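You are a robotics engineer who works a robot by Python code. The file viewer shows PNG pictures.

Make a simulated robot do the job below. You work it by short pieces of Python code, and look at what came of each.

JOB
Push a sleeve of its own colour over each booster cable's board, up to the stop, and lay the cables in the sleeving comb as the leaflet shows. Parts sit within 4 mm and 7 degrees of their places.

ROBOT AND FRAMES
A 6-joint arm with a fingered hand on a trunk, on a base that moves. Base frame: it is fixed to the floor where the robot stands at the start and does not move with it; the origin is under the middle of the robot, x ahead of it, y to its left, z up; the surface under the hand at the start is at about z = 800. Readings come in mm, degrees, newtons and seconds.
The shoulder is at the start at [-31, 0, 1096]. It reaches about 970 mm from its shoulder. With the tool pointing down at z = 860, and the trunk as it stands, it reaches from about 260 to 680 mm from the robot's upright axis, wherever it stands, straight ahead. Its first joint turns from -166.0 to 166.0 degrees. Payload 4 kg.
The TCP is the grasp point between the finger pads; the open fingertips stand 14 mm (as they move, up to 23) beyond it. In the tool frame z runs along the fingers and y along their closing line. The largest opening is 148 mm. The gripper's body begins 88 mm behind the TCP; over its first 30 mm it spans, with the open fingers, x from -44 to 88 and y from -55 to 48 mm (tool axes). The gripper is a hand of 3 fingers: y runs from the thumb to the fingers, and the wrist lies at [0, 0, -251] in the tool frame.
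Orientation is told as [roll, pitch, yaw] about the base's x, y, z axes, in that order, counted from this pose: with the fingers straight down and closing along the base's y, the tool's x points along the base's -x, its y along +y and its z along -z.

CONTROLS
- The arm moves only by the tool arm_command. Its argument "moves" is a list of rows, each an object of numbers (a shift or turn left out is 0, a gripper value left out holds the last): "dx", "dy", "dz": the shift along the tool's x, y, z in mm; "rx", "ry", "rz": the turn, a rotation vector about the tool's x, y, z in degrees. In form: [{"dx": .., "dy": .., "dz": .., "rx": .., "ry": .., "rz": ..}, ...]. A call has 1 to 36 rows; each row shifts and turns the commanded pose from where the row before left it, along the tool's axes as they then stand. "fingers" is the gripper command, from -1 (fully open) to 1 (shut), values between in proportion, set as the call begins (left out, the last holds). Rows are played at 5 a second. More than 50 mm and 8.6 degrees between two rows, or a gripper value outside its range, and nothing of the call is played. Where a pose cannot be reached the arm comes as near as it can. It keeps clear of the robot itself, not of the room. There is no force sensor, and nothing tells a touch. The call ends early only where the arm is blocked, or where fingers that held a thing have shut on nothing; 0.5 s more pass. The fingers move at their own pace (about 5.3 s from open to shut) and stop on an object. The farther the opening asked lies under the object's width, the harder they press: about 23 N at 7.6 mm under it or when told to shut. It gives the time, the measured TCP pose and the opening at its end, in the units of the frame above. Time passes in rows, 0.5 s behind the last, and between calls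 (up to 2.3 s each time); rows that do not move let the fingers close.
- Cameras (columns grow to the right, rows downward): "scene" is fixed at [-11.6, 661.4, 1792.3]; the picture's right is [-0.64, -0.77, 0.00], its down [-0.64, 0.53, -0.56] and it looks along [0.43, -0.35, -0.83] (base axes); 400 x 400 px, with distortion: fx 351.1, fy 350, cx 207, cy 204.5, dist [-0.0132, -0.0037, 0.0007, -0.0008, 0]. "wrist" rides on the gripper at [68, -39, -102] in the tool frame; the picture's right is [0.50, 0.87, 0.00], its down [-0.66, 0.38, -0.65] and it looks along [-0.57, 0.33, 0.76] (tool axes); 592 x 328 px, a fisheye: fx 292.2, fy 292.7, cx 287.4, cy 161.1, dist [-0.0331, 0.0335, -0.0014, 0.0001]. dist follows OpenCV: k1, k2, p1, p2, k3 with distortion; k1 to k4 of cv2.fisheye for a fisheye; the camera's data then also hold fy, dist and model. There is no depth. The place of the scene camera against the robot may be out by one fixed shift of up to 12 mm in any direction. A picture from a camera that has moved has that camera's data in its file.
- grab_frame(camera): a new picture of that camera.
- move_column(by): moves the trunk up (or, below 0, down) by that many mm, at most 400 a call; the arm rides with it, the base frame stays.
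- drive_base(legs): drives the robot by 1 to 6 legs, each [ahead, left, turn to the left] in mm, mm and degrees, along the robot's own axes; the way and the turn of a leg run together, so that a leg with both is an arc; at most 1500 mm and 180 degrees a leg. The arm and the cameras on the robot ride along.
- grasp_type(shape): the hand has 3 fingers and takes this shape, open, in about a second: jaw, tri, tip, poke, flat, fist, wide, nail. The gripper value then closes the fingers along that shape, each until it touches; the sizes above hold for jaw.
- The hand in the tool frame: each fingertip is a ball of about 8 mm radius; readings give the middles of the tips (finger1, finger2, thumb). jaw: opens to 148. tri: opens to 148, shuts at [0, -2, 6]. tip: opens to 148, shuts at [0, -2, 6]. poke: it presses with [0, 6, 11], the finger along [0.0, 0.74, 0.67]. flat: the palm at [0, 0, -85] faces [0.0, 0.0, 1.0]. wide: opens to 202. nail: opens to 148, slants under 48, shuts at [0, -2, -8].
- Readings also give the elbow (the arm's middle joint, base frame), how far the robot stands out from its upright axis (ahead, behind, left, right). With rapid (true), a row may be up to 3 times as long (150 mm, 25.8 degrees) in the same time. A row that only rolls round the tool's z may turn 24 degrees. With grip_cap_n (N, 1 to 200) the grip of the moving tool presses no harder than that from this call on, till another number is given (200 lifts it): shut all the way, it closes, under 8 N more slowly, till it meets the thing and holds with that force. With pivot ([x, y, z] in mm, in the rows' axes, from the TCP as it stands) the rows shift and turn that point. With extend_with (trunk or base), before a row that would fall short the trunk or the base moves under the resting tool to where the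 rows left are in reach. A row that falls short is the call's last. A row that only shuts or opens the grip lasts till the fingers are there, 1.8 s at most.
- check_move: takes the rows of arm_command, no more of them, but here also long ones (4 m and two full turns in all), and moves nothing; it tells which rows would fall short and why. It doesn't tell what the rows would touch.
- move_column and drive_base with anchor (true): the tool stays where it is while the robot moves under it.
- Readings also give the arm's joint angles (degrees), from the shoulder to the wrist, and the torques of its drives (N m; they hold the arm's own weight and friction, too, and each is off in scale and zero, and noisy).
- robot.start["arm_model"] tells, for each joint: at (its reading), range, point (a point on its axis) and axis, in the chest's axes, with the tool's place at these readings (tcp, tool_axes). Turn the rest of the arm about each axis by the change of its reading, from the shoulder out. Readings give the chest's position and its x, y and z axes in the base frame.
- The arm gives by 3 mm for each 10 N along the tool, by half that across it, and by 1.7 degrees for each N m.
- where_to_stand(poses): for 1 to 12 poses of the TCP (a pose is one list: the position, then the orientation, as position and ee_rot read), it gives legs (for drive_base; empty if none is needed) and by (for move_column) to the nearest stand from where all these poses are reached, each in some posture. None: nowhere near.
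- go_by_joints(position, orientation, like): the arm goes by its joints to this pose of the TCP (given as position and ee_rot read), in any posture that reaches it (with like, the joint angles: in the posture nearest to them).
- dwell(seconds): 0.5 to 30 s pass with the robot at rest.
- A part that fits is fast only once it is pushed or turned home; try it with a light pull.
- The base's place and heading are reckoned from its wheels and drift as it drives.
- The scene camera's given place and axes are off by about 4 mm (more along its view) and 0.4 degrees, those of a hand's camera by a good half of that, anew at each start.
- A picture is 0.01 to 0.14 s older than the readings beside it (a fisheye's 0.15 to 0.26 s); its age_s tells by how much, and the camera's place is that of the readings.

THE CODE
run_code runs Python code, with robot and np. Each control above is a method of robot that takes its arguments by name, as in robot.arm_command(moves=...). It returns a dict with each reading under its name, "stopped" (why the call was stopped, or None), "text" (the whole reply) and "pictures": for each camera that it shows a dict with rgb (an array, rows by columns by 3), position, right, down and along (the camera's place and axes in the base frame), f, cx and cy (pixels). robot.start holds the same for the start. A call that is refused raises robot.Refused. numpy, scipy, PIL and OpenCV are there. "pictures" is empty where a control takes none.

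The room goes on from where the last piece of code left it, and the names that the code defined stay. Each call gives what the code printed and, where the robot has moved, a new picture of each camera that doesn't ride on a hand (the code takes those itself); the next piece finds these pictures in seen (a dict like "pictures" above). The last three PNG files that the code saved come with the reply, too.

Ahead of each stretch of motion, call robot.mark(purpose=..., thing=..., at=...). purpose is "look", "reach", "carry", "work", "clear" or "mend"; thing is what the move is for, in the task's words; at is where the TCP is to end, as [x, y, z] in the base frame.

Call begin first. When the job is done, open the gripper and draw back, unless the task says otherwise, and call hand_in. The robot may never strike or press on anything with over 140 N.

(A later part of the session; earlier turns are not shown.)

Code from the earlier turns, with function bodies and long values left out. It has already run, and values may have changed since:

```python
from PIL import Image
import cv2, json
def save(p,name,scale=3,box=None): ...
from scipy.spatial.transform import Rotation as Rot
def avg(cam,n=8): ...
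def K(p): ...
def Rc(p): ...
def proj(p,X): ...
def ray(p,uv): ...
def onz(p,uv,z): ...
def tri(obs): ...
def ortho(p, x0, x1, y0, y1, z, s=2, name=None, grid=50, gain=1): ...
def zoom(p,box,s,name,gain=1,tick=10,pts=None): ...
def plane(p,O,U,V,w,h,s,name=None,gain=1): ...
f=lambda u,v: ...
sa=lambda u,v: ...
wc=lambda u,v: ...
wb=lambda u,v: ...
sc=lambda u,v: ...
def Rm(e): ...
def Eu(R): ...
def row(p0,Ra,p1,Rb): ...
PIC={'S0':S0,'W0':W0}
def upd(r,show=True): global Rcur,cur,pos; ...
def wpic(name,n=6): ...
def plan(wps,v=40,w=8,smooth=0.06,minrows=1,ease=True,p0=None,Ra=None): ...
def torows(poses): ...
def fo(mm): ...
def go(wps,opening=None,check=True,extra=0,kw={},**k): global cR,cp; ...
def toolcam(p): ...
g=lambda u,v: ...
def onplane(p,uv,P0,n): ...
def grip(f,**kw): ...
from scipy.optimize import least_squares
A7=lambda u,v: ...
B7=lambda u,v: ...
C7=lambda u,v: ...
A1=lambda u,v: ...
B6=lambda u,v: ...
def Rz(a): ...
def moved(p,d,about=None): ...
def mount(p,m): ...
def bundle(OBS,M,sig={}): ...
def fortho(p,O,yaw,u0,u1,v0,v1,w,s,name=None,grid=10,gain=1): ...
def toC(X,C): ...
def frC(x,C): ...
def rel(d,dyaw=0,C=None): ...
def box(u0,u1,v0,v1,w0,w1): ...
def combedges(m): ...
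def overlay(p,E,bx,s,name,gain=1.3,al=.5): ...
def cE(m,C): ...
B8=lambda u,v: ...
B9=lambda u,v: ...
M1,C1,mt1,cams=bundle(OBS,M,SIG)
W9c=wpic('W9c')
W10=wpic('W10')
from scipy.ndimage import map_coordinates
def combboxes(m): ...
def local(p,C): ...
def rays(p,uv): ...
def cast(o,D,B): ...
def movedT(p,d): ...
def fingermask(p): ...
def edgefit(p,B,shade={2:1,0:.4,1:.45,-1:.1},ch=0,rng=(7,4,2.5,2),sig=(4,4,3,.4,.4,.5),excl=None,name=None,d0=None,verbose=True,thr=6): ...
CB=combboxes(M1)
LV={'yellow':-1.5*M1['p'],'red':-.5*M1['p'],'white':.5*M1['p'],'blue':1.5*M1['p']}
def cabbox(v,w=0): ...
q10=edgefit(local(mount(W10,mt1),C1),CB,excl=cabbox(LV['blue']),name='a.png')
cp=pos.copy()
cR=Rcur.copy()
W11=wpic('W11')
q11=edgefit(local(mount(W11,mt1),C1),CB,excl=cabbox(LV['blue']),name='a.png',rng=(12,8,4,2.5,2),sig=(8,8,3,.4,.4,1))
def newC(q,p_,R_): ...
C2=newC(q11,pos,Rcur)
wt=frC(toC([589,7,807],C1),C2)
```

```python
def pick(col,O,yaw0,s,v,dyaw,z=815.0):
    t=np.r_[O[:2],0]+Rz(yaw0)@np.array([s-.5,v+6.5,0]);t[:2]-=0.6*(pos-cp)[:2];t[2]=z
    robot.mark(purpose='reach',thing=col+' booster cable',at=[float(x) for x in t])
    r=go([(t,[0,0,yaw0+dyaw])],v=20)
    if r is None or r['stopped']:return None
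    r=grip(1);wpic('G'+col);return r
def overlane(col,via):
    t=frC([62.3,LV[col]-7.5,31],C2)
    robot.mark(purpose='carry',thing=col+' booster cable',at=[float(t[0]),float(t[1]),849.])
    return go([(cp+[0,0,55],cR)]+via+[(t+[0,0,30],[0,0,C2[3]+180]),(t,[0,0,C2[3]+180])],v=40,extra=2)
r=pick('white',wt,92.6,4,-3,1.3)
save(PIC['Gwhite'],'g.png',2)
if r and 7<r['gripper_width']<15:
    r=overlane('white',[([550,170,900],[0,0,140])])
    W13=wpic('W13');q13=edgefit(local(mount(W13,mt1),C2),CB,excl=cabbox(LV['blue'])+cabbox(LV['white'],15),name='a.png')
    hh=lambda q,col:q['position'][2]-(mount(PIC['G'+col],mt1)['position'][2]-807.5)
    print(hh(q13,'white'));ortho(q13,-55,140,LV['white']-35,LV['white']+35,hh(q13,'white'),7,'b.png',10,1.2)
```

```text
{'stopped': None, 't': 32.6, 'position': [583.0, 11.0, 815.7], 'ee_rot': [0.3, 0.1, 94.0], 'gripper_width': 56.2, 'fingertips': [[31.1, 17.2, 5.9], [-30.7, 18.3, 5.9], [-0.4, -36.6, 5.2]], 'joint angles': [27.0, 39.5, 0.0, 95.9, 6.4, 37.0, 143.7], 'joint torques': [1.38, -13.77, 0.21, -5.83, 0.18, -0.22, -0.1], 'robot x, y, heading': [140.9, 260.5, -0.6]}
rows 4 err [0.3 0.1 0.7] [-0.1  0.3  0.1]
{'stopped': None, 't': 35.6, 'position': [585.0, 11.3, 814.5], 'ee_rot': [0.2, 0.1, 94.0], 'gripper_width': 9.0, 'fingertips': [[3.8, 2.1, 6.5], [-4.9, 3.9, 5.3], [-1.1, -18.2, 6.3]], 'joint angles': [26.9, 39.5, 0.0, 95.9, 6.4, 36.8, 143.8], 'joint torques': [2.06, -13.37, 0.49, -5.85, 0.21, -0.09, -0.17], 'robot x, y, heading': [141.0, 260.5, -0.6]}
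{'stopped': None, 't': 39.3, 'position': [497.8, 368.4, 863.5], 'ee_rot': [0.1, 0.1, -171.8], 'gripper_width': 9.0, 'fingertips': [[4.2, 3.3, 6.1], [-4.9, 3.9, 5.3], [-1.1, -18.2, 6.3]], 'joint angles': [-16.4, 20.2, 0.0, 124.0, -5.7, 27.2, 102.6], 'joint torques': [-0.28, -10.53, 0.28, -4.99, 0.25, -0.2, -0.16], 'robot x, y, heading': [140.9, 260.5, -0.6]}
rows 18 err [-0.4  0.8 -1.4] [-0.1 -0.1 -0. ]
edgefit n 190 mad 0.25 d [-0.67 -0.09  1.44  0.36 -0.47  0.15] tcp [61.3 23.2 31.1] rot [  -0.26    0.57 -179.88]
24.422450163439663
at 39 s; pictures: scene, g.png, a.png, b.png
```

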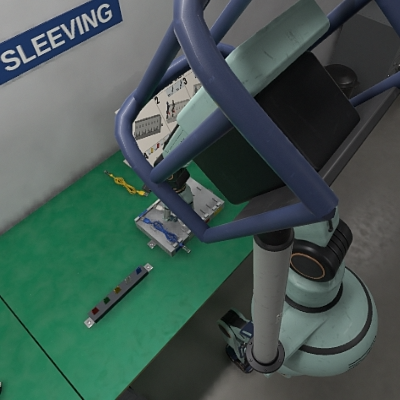

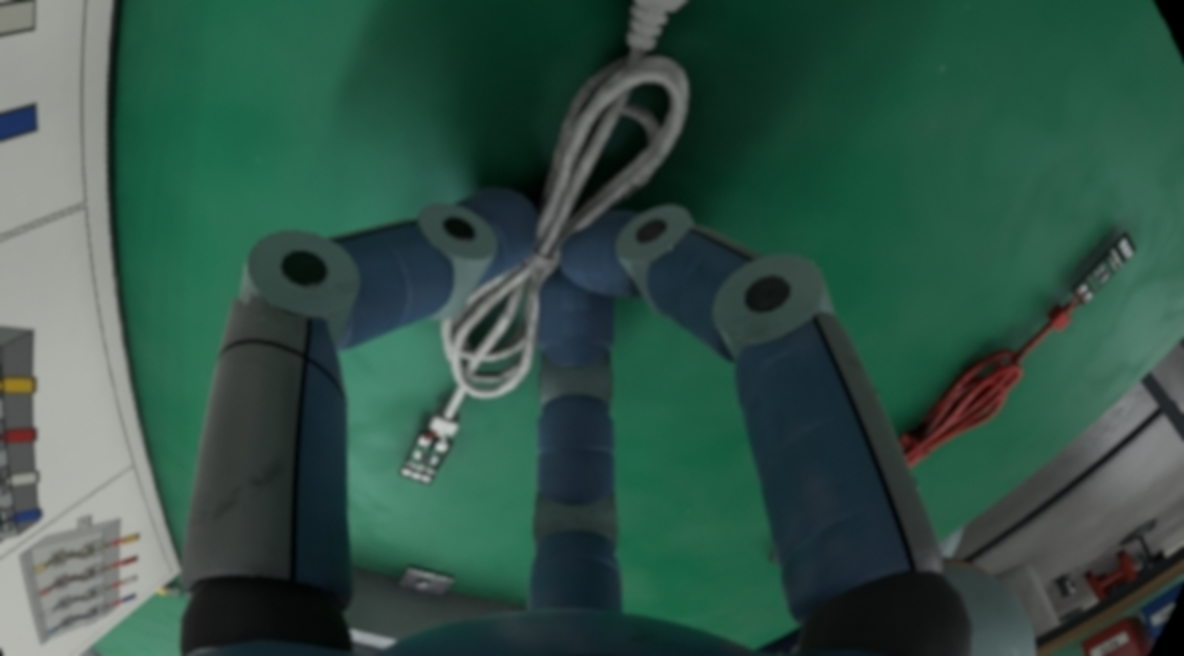

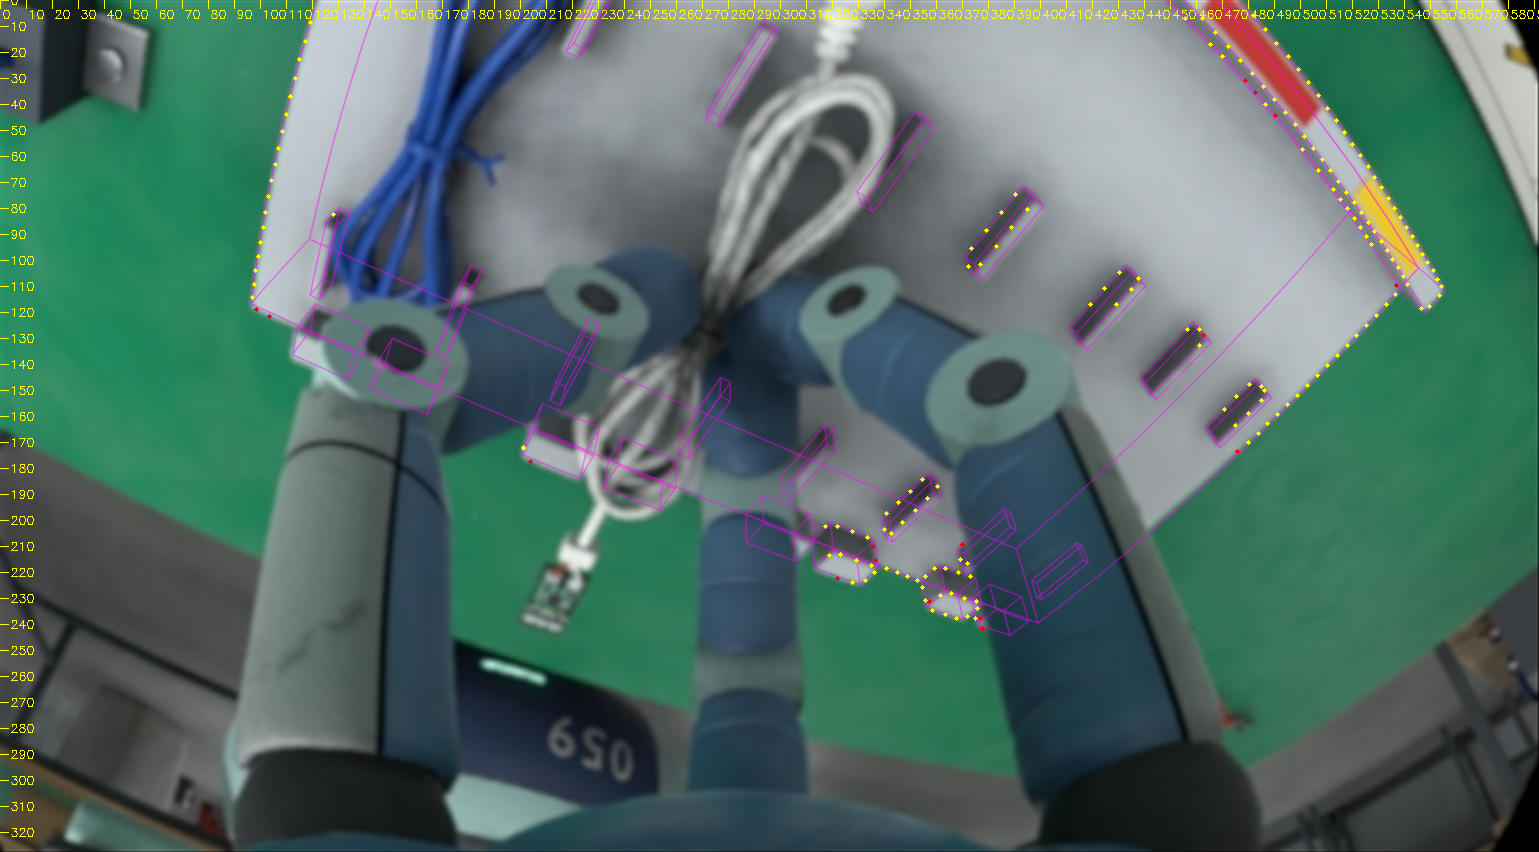

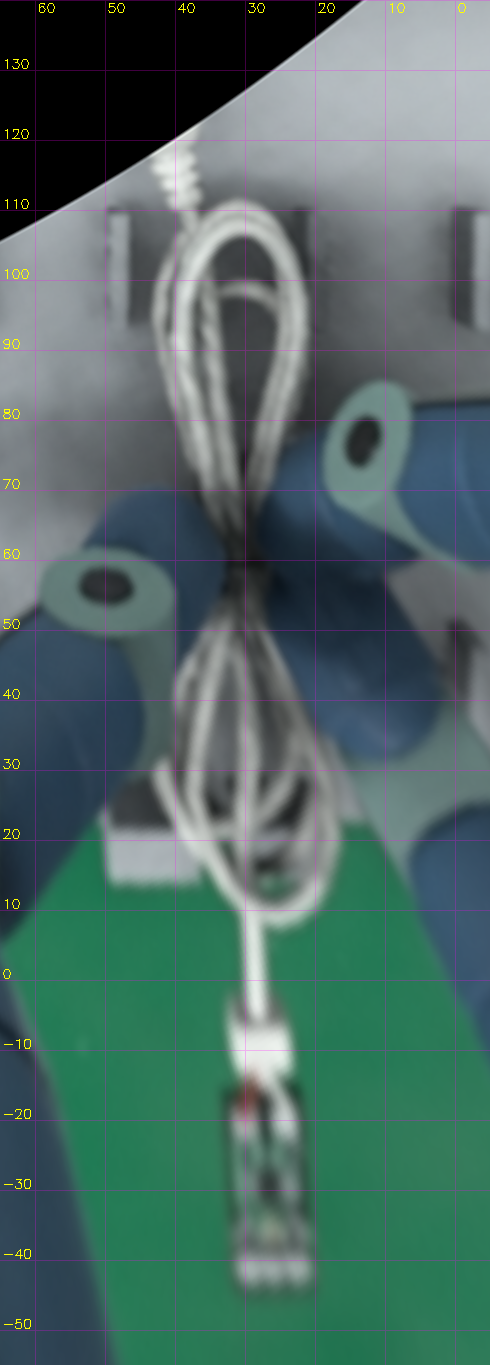

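```python
r=go([rel([0,-2.4,-6],-3.6),rel([0,-2.4,-16.3],-3.6)],v=6,w=3,extra=2)
W14=wpic('W14');q14=edgefit(local(mount(W14,mt1),C2),CB,excl=cabbox(LV['blue'])+cabbox(LV['white']))
print(hh(q14,'white'));ortho(q14,-55,140,LV['white']-35,LV['white']+35,hh(q14,'white'),7,'b.png',10,1.2);save(W14,'w.png',2.5)
```

```text
{'stopped': None, 't': 40.8, 'position': [498.9, 365.5, 849.8], 'ee_rot': [-0.1, 0.2, -175.4], 'gripper_width': 9.1, 'fingertips': [[4.0, 1.8, 5.8], [-4.9, 3.9, 5.3], [-1.1, -18.2, 6.3]], 'joint angles': [-15.9, 22.3, 0.0, 124.0, -5.9, 24.9, 105.9], 'joint torques': [-0.34, -9.95, 0.43, -3.88, 0.22, -0.23, -0.17], 'robot x, y, heading': [140.9, 260.5, -0.6]}
rows 7 err [0.4 0.3 1.2] [ 0.1 -0.2 -0. ]
edgefit n 193 mad 0.25 d [-0.66 -0.67 -0.14  0.31 -0.53  0.01] tcp [62.  19.6 15.8] rot [ -0.44   0.71 176.38]
9.186205925266563
at 41 s; pictures: scene, b.png, w.png
```

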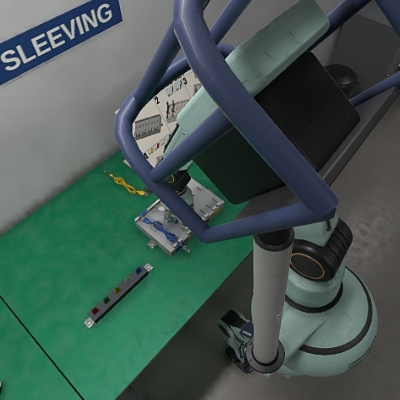

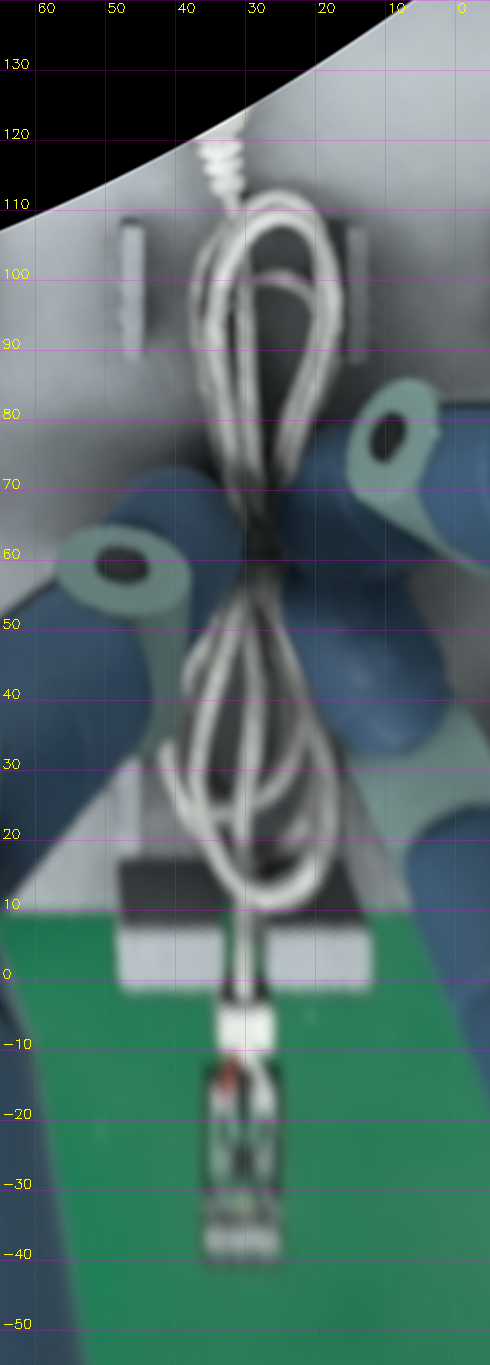

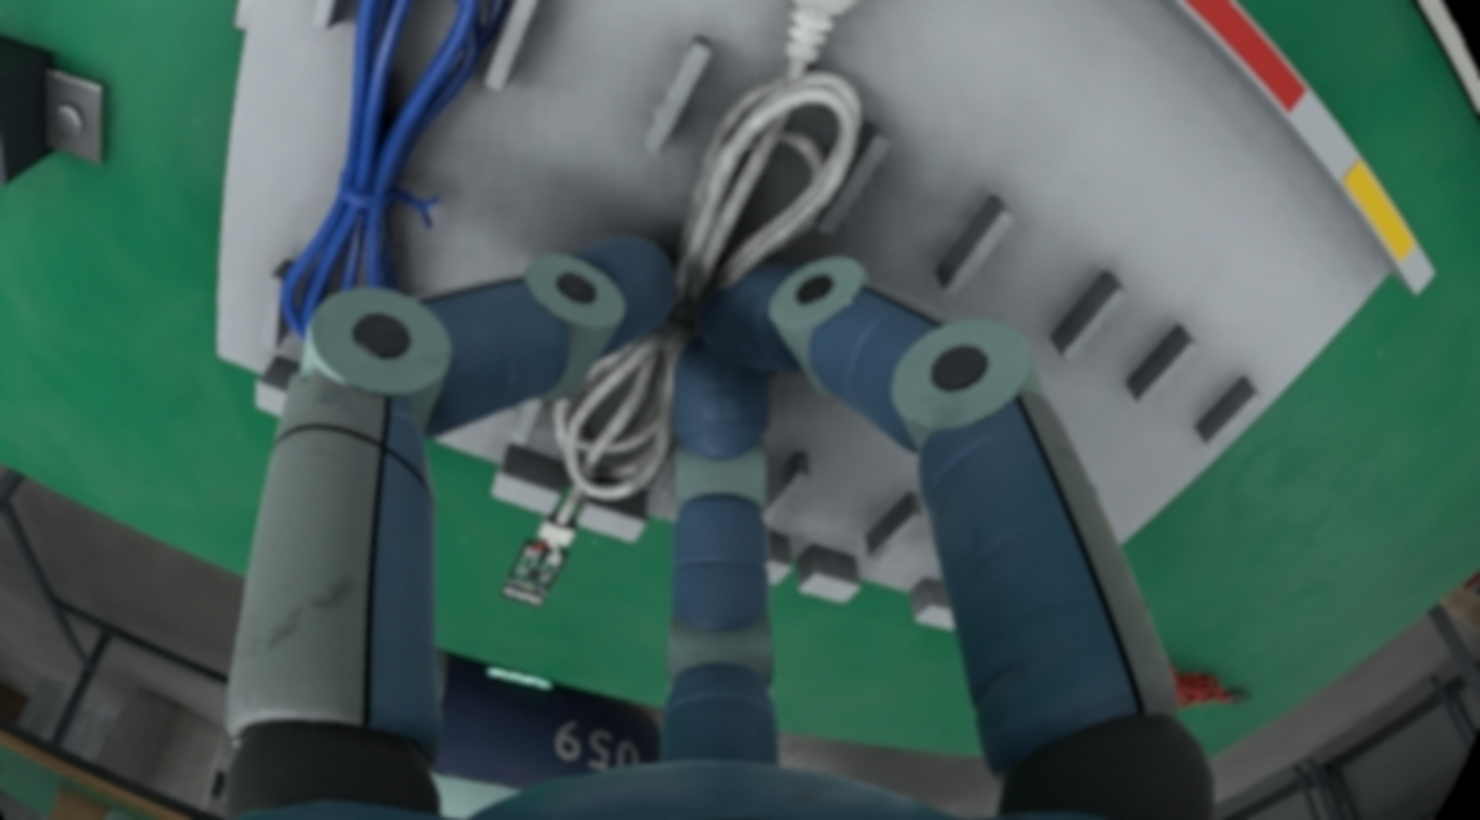

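```python
G=mount(PIC['Gwhite'],mt1);a=onz(G,(1130/2-.25,240/2-.25),807.5);b=onz(G,(1058/2-.25,317/2-.25),807.5);c=onz(G,(910/2-.25,447/2-.25),807.5)
yr=np.degrees(np.arctan2(*(a-c)[1::-1]));print(a,b,c,yr,np.linalg.norm(a-c))
rt=b-69*(a-c)/np.linalg.norm(a-c);print(rt)
robot.mark(purpose='clear',thing='white booster cable',at=[499,365,900])
grip(fo(22))
r=go([rel([0,0,45],C=C2)],opening=56,v=30)
W15=wpic('W15');save(W15,'w0.png',2)
t=np.r_[rt[:2],862]+Rz(yr)@np.array([0,6.5,0])
robot.mark(purpose='reach',thing='red booster cable',at=[float(t[0]),float(t[1]),815.])
r=go([([470,200,905],[0,0,-130]),(t,[0,0,yr])],v=45,extra=2)
W16=wpic('W16');save(W16,'w.png',2)
fortho(mount(W16,mt1),[rt[0],rt[1],807.5],yr,-100,120,-30,30,0,6,'b.png',gain=1.4)
```

```text
[445.58829999 -97.9588895  807.5       ] [441.77779407 -61.70095767 807.5       ] [436.60661247  10.50516255 807.5       ] -85.26625335209008 108.83529436344446
[436.08353429   7.06368008 807.5       ]
{'stopped': None, 't': 42.1, 'position': [499.3, 365.5, 850.3], 'ee_rot': [-0.1, 0.3, -175.3], 'gripper_width': 22.0, 'fingertips': [[15.8, 10.4, 5.9], [-16.7, 10.6, 5.9], [-0.2, -18.5, 5.9]], 'joint angles': [-15.9, 22.3, 0.0, 124.0, -5.9, 25.0, 105.8], 'joint torques': [-1.24, -8.87, 0.55, -2.79, 0.16, 0.21, -0.08], 'robot x, y, heading': [141.0, 260.5, -0.6]}
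{'stopped': None, 't': 43.2, 'position': [498.9, 366.1, 895.2], 'ee_rot': [-0.1, 0.2, -175.4], 'gripper_width': 56.4, 'fingertips': [[31.1, 18.3, 5.8], [-32.5, 17.6, 6.9], [-0.1, -35.9, 6.0]], 'joint angles': [-16.2, 16.4, 0.0, 123.4, -4.9, 31.5, 105.1], 'joint torques': [-0.74, -9.38, 0.45, -6.16, 0.17, -0.04, -0.13], 'robot x, y, heading': [140.9, 260.5, -0.6]}
rows 3 err [0.4 0.9 1.6] [ 0.1 -0.2 -0. ]
{'stopped': None, 't': 46.4, 'position': [443.9, 6.7, 862.4], 'ee_rot': [0.2, -0.2, -85.4], 'gripper_width': 56.4, 'fingertips': [[31.1, 18.3, 5.8], [-31.1, 18.3, 5.9], [-0.1, -35.9, 6.0]], 'joint angles': [37.0, 23.2, 0.0, 121.2, 11.4, 28.6, -51.8], 'joint torques': [1.04, -10.73, 0.57, -4.82, 0.12, -0.15, -0.11], 'robot x, y, heading': [140.9, 260.5, -0.6]}
rows 15 err [ 1.3 -0.9  0.4] [-0.2 -0.2 -0.1]
at 46 s; pictures: scene, w0.png, w.png, b.png
```

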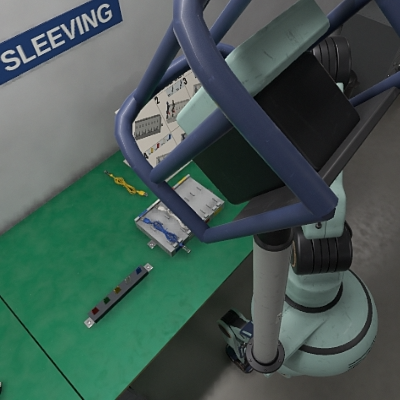

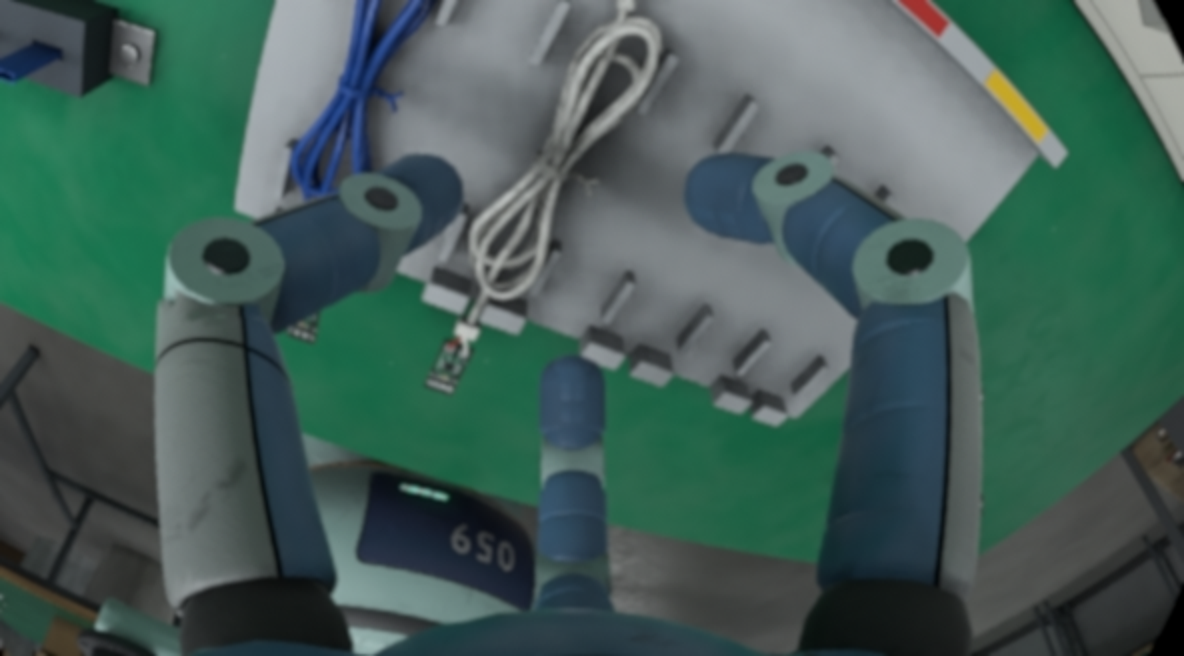

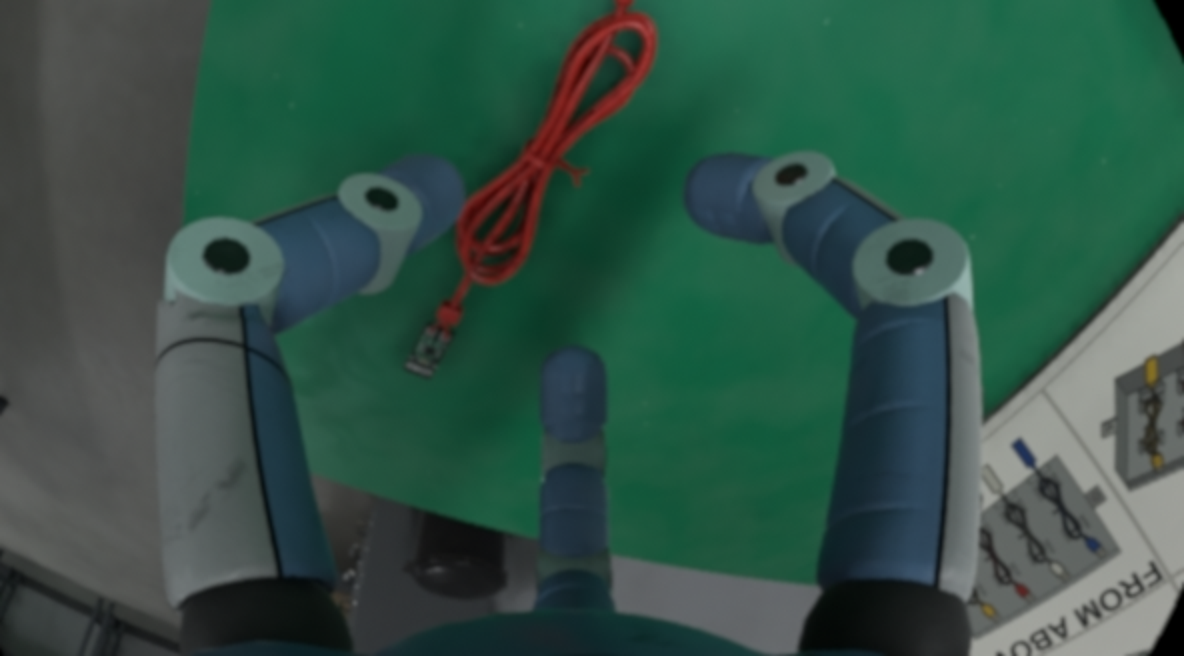

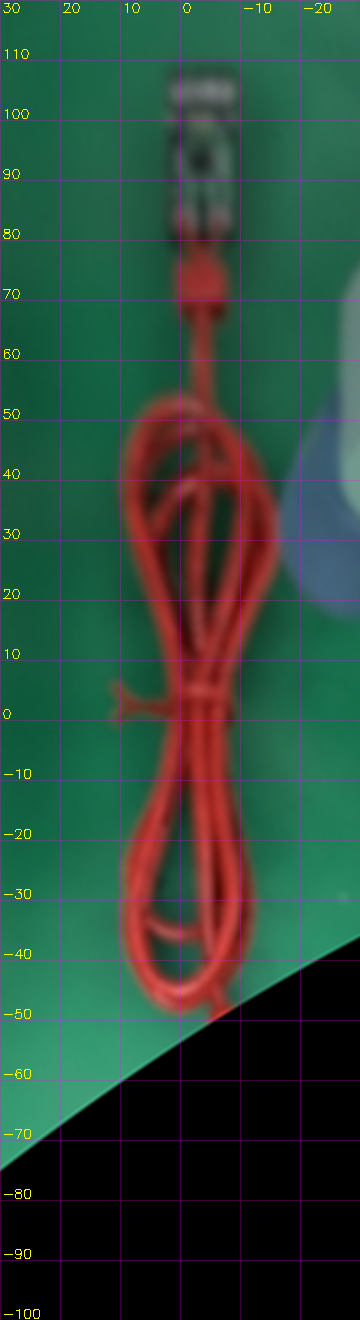

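```python
r=pick('red',rt,yr,0.5,-3.7,0.1,z=815.6)
save(PIC['Gred'],'g.png',2)
def lanelook(n,col,done,w=15,name='a.png'):
    W=wpic(n);ex=sum([cabbox(LV[c]) for c in done],[])+cabbox(LV[col],w)
    q=edgefit(local(mount(W,mt1),C2),CB,excl=ex,name=name)
    print('h',hh(q,col));ortho(q,-55,140,LV[col]-35,LV[col]+35,hh(q,col),7,'b.png',10,1.2);return q
if r and 7<r['gripper_width']<15:
    r=overlane('red',[([480,160,900],[0,0,-130])])
    q17=lanelook('W17','red',['blue','white'])
```

```text
{'stopped': None, 't': 47.6, 'position': [439.8, 6.6, 817.2], 'ee_rot': [0.1, 0.1, -85.3], 'gripper_width': 56.4, 'fingertips': [[31.1, 18.3, 5.8], [-31.1, 18.3, 5.9], [-0.1, -35.9, 6.0]], 'joint angles': [36.7, 29.4, 0.0, 121.7, 14.2, 22.3, -54.7], 'joint torques': [1.32, -10.64, 0.45, -4.77, 0.2, -0.16, -0.11], 'robot x, y, heading': [140.9, 260.5, -0.6]}
rows 4 err [ 1.7 -1.2  1.6] [ 0.1 -0.1 -0.1]
{'stopped': None, 't': 50.6, 'position': [440.0, 6.5, 817.1], 'ee_rot': [0.1, 0.0, -85.3], 'gripper_width': 9.5, 'fingertips': [[4.5, 3.3, 4.6], [-6.0, 4.0, 4.9], [-0.7, -18.9, 5.5]], 'joint angles': [36.6, 29.4, 0.0, 121.7, 14.2, 22.2, -54.7], 'joint torques': [1.6, -11.19, 0.1, -4.39, 0.17, -0.03, -0.14], 'robot x, y, heading': [140.9, 260.5, -0.6]}
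{'stopped': None, 't': 54.1, 'position': [507.1, 309.2, 865.2], 'ee_rot': [0.1, 0.2, -171.7], 'gripper_width': 9.6, 'fingertips': [[4.5, 3.3, 4.6], [-6.0, 4.0, 4.9], [-0.7, -18.9, 5.5]], 'joint angles': [-7.8, 19.6, 0.0, 124.5, -2.9, 26.9, 91.5], 'joint torques': [0.05, -10.2, 0.61, -4.9, 0.24, -0.19, -0.15], 'robot x, y, heading': [140.9, 260.5, -0.6]}
rows 17 err [0.3 0.8 0.3] [-0.1 -0.2  0.1]
edgefit n 131 mad 0.26 d [-0.34 -1.22 -1.05  0.15  0.07 -0.48] tcp [ 62.4 -37.9  30.3] rot [-5.000e-02  1.300e-01  1.796e+02]
h 23.5868049264258
at 54 s; pictures: scene, g.png, a.png, b.png
```

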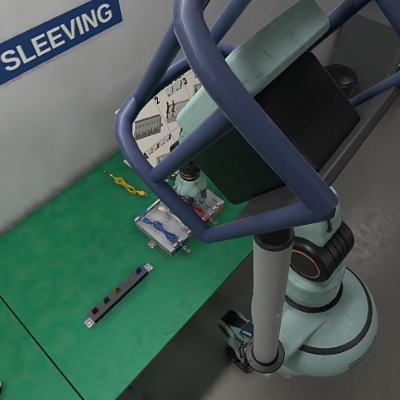

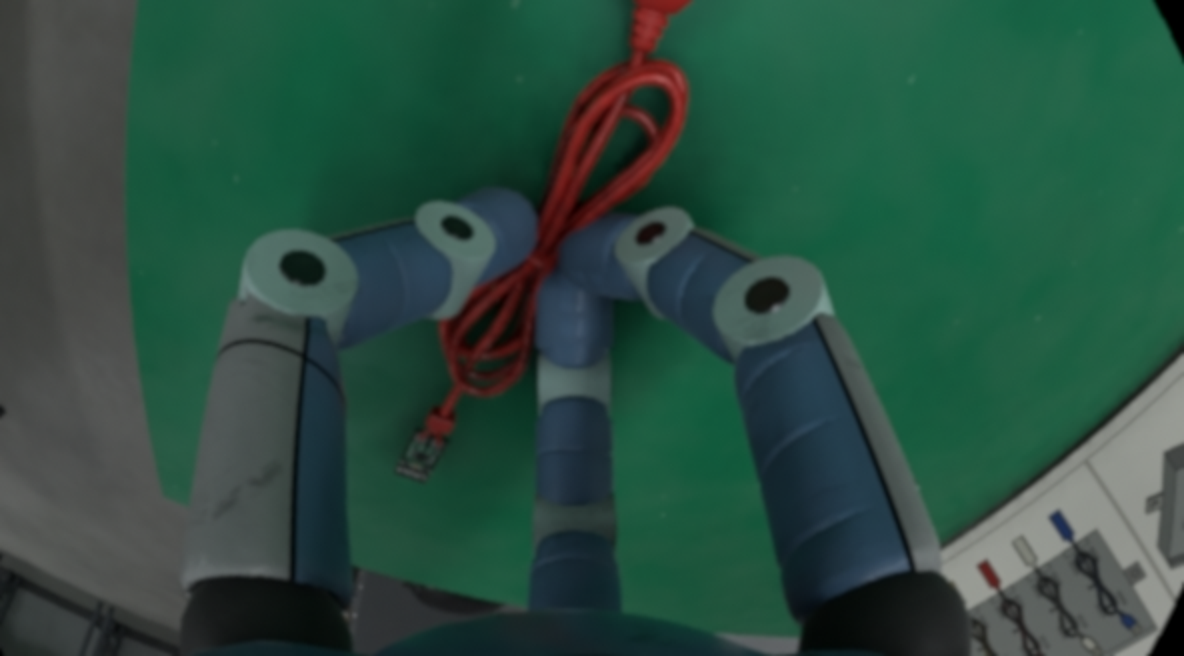

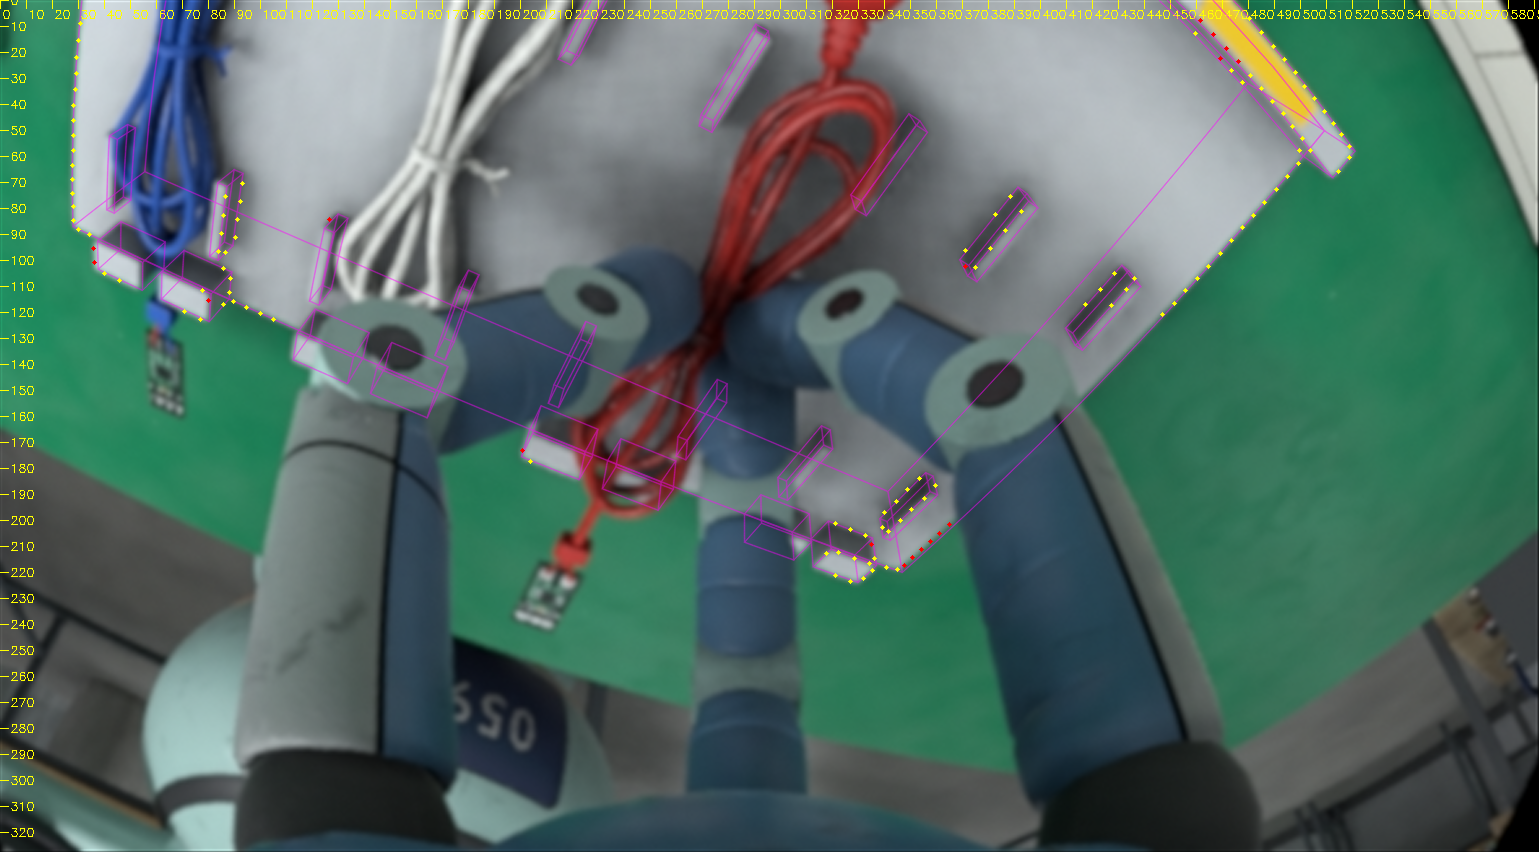

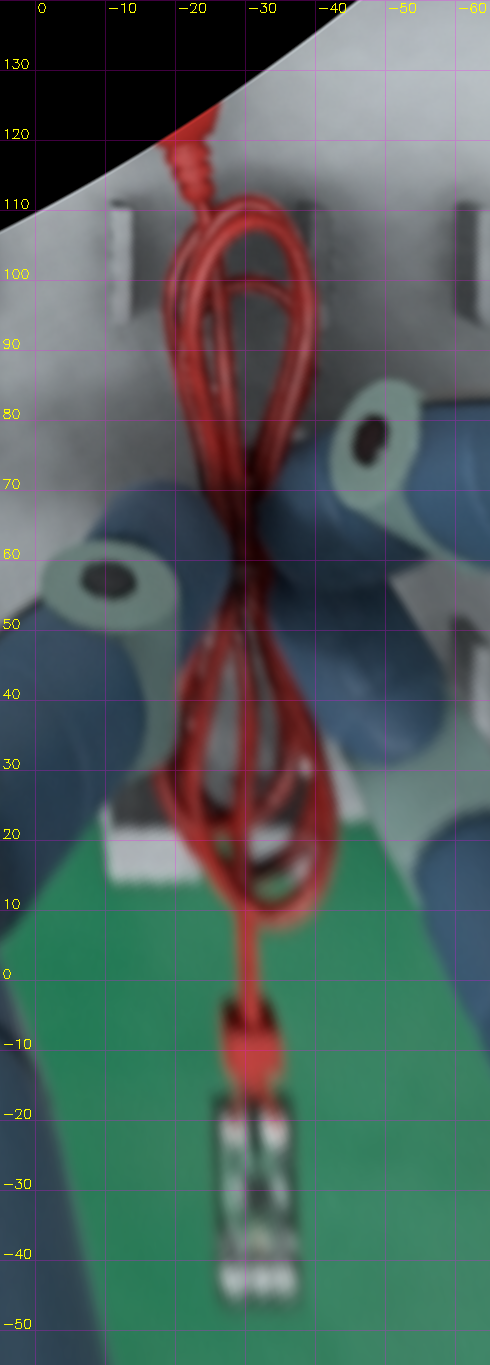

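```python
r=go([rel([0,-1.5,-6],-2,C2),rel([0,-1.5,-14.2],-2,C2)],v=6,w=3,extra=2)
q18=lanelook('W18','red',['blue','white'],0,None);save(PIC['W18'],'w.png',2.5)
```

```text
{'stopped': None, 't': 55.4, 'position': [508.2, 305.8, 850.2], 'ee_rot': [0.0, 0.3, -173.7], 'gripper_width': 9.6, 'fingertips': [[4.5, 3.3, 4.6], [-6.0, 4.0, 4.9], [-0.7, -18.9, 5.5]], 'joint angles': [-7.4, 21.6, 0.0, 124.5, -2.9, 24.8, 93.2], 'joint torques': [-0.18, -10.71, 0.42, -4.55, 0.16, -0.1, -0.13], 'robot x, y, heading': [140.9, 260.5, -0.6]}
rows 6 err [ 1.2 -1.1 -0.5] [ 0.  -0.3  0.1]
edgefit n 146 mad 0.26 d [ 0.39  0.29  0.06  0.32 -0.27 -0.23] tcp [ 63.7 -39.9  16.4] rot [ -0.33   0.55 177.84]
h 9.176202463889851
at 55 s; pictures: scene, b.png, w.png
```

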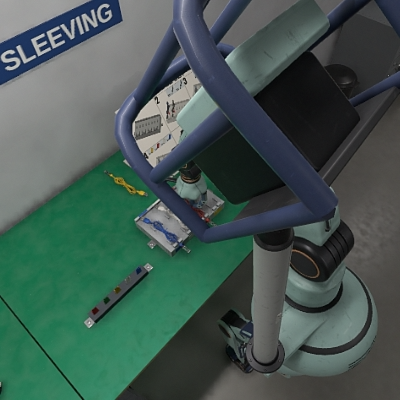

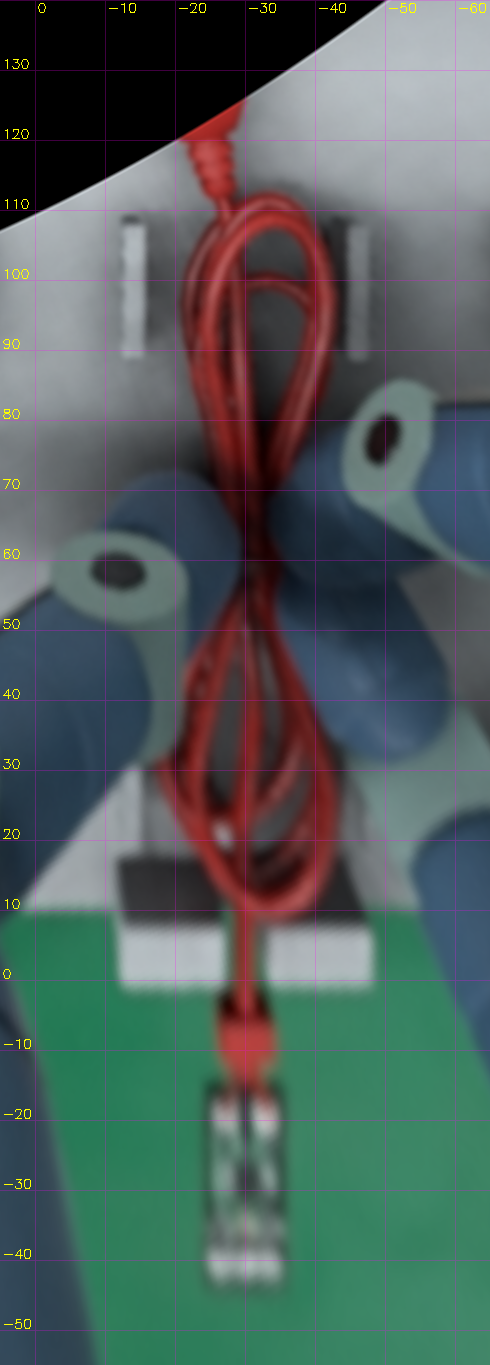

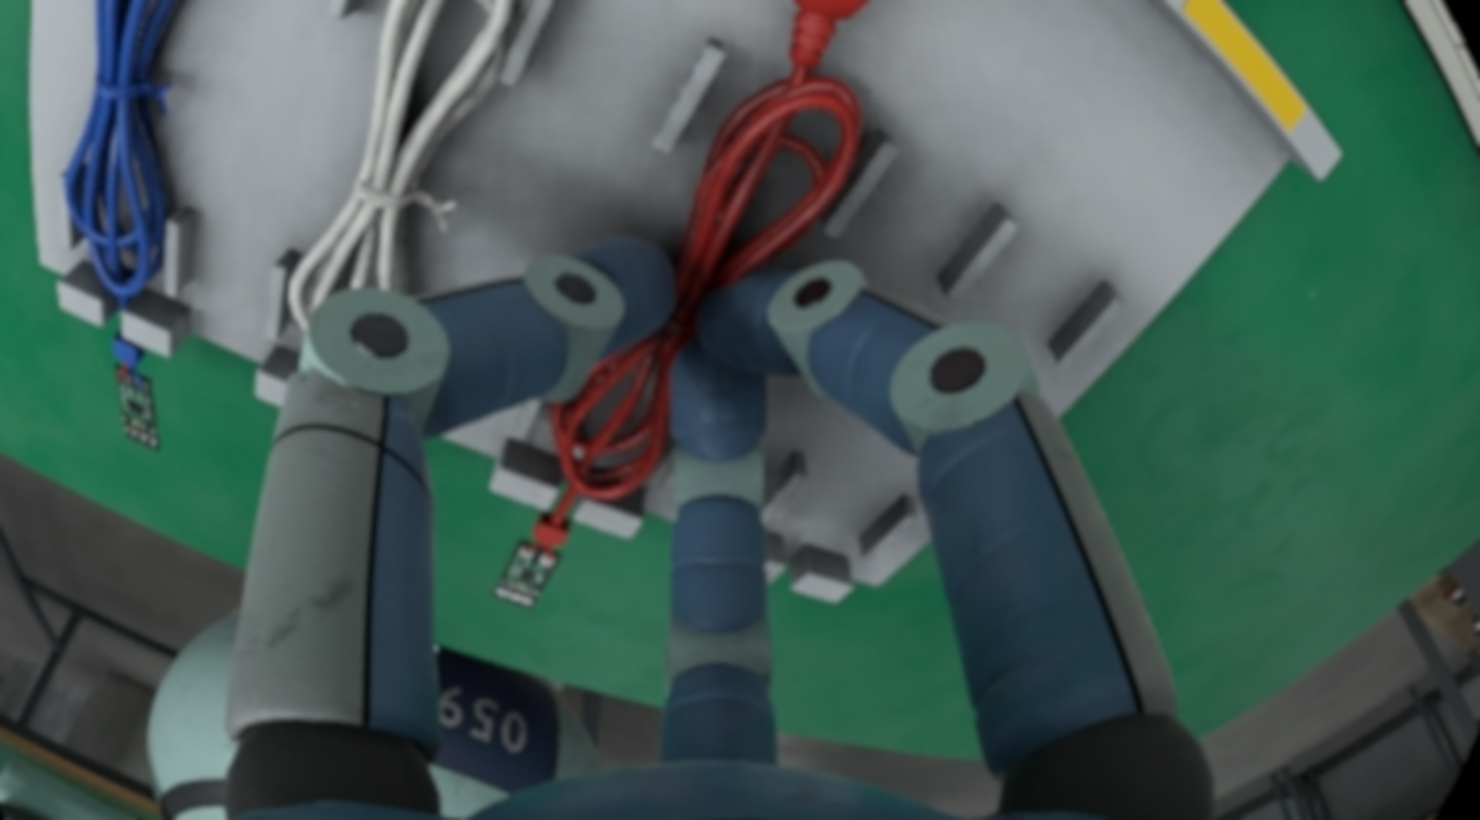

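```python
a=frC(toC(onz(cams['S0'],(75+450/9-.5,165+175/9-.5),807),C1),C2);b=frC(toC(onz(cams['S0'],(75+322/9-.5,165+92/9-.5),807),C1),C2)
yy=np.degrees(np.arctan2(*(b-a)[1::-1]));yt=a;print(a,b,yy)
robot.mark(purpose='clear',thing='red booster cable',at=[508,306,895])
grip(fo(22))
r=go([rel([0,0,45],C=C2)],opening=56,v=30)
W19=wpic('W19');save(W19,'w0.png',2)
t=np.r_[yt[:2],866]+Rz(yy)@np.array([-3,12,0])
robot.mark(purpose='reach',thing='yellow booster cable',at=[float(yt[0]),float(yt[1]+6),815.])
r=go([([570,390,910],[0,0,-100]),([670,440,905],[0,0,-15]),(t,[0,0,yy])],v=45,w=8.4,extra=2)
W20=wpic('W20');save(W20,'w.png',2)
fortho(mount(W20,mt1),[yt[0],yt[1],807.5],yy,-100,120,-90,30,0,6,'b.png',gain=1.4)
```

```text
[751.33057301 419.99853104 807.70436196] [819.89519509 436.54609534 807.70436196] 13.568446931553398
{'stopped': None, 't': 56.4, 'position': [508.2, 305.8, 850.4], 'ee_rot': [0.0, 0.3, -173.7], 'gripper_width': 23.6, 'fingertips': [[16.7, 10.3, 6.1], [-16.5, 9.9, 6.2], [0.5, -19.0, 5.8]], 'joint angles': [-7.4, 21.6, 0.0, 124.5, -2.9, 24.8, 93.2], 'joint torques': [-0.41, -10.02, 0.34, -4.92, 0.15, -0.07, -0.07], 'robot x, y, heading': [141.0, 260.5, -0.6]}
{'stopped': None, 't': 57.4, 'position': [507.2, 307.0, 897.3], 'ee_rot': [0.0, 0.3, -173.7], 'gripper_width': 56.1, 'fingertips': [[30.1, 18.1, 6.5], [-30.2, 17.8, 5.8], [-0.3, -35.8, 6.4]], 'joint angles': [-7.6, 15.4, 0.0, 124.1, -2.4, 31.4, 92.7], 'joint torques': [-0.58, -9.17, 0.66, -6.22, 0.2, -0.04, -0.13], 'robot x, y, heading': [141.0, 260.5, -0.6]}
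rows 3 err [0.2 0.1 1.6] [ 0.  -0.3  0.1]
{'stopped': None, 't': 62.6, 'position': [746.3, 430.2, 867.1], 'ee_rot': [0.1, 0.2, 13.5], 'gripper_width': 55.8, 'fingertips': [[30.1, 18.1, 6.5], [-30.2, 17.8, 5.8], [-0.3, -35.8, 6.4]], 'joint angles': [-15.8, 51.1, 0.0, 59.4, -2.7, 61.2, -87.1], 'joint torques': [-1.69, -16.81, 0.14, -8.34, 0.09, -0.08, -0.06], 'robot x, y, heading': [140.9, 260.5, -0.6]}
rows 26 err [ 0.7 -0.8  1.1] [ 0.1  0.2 -0.1]
at 63 s; pictures: scene, w0.png, w.png, b.png
```

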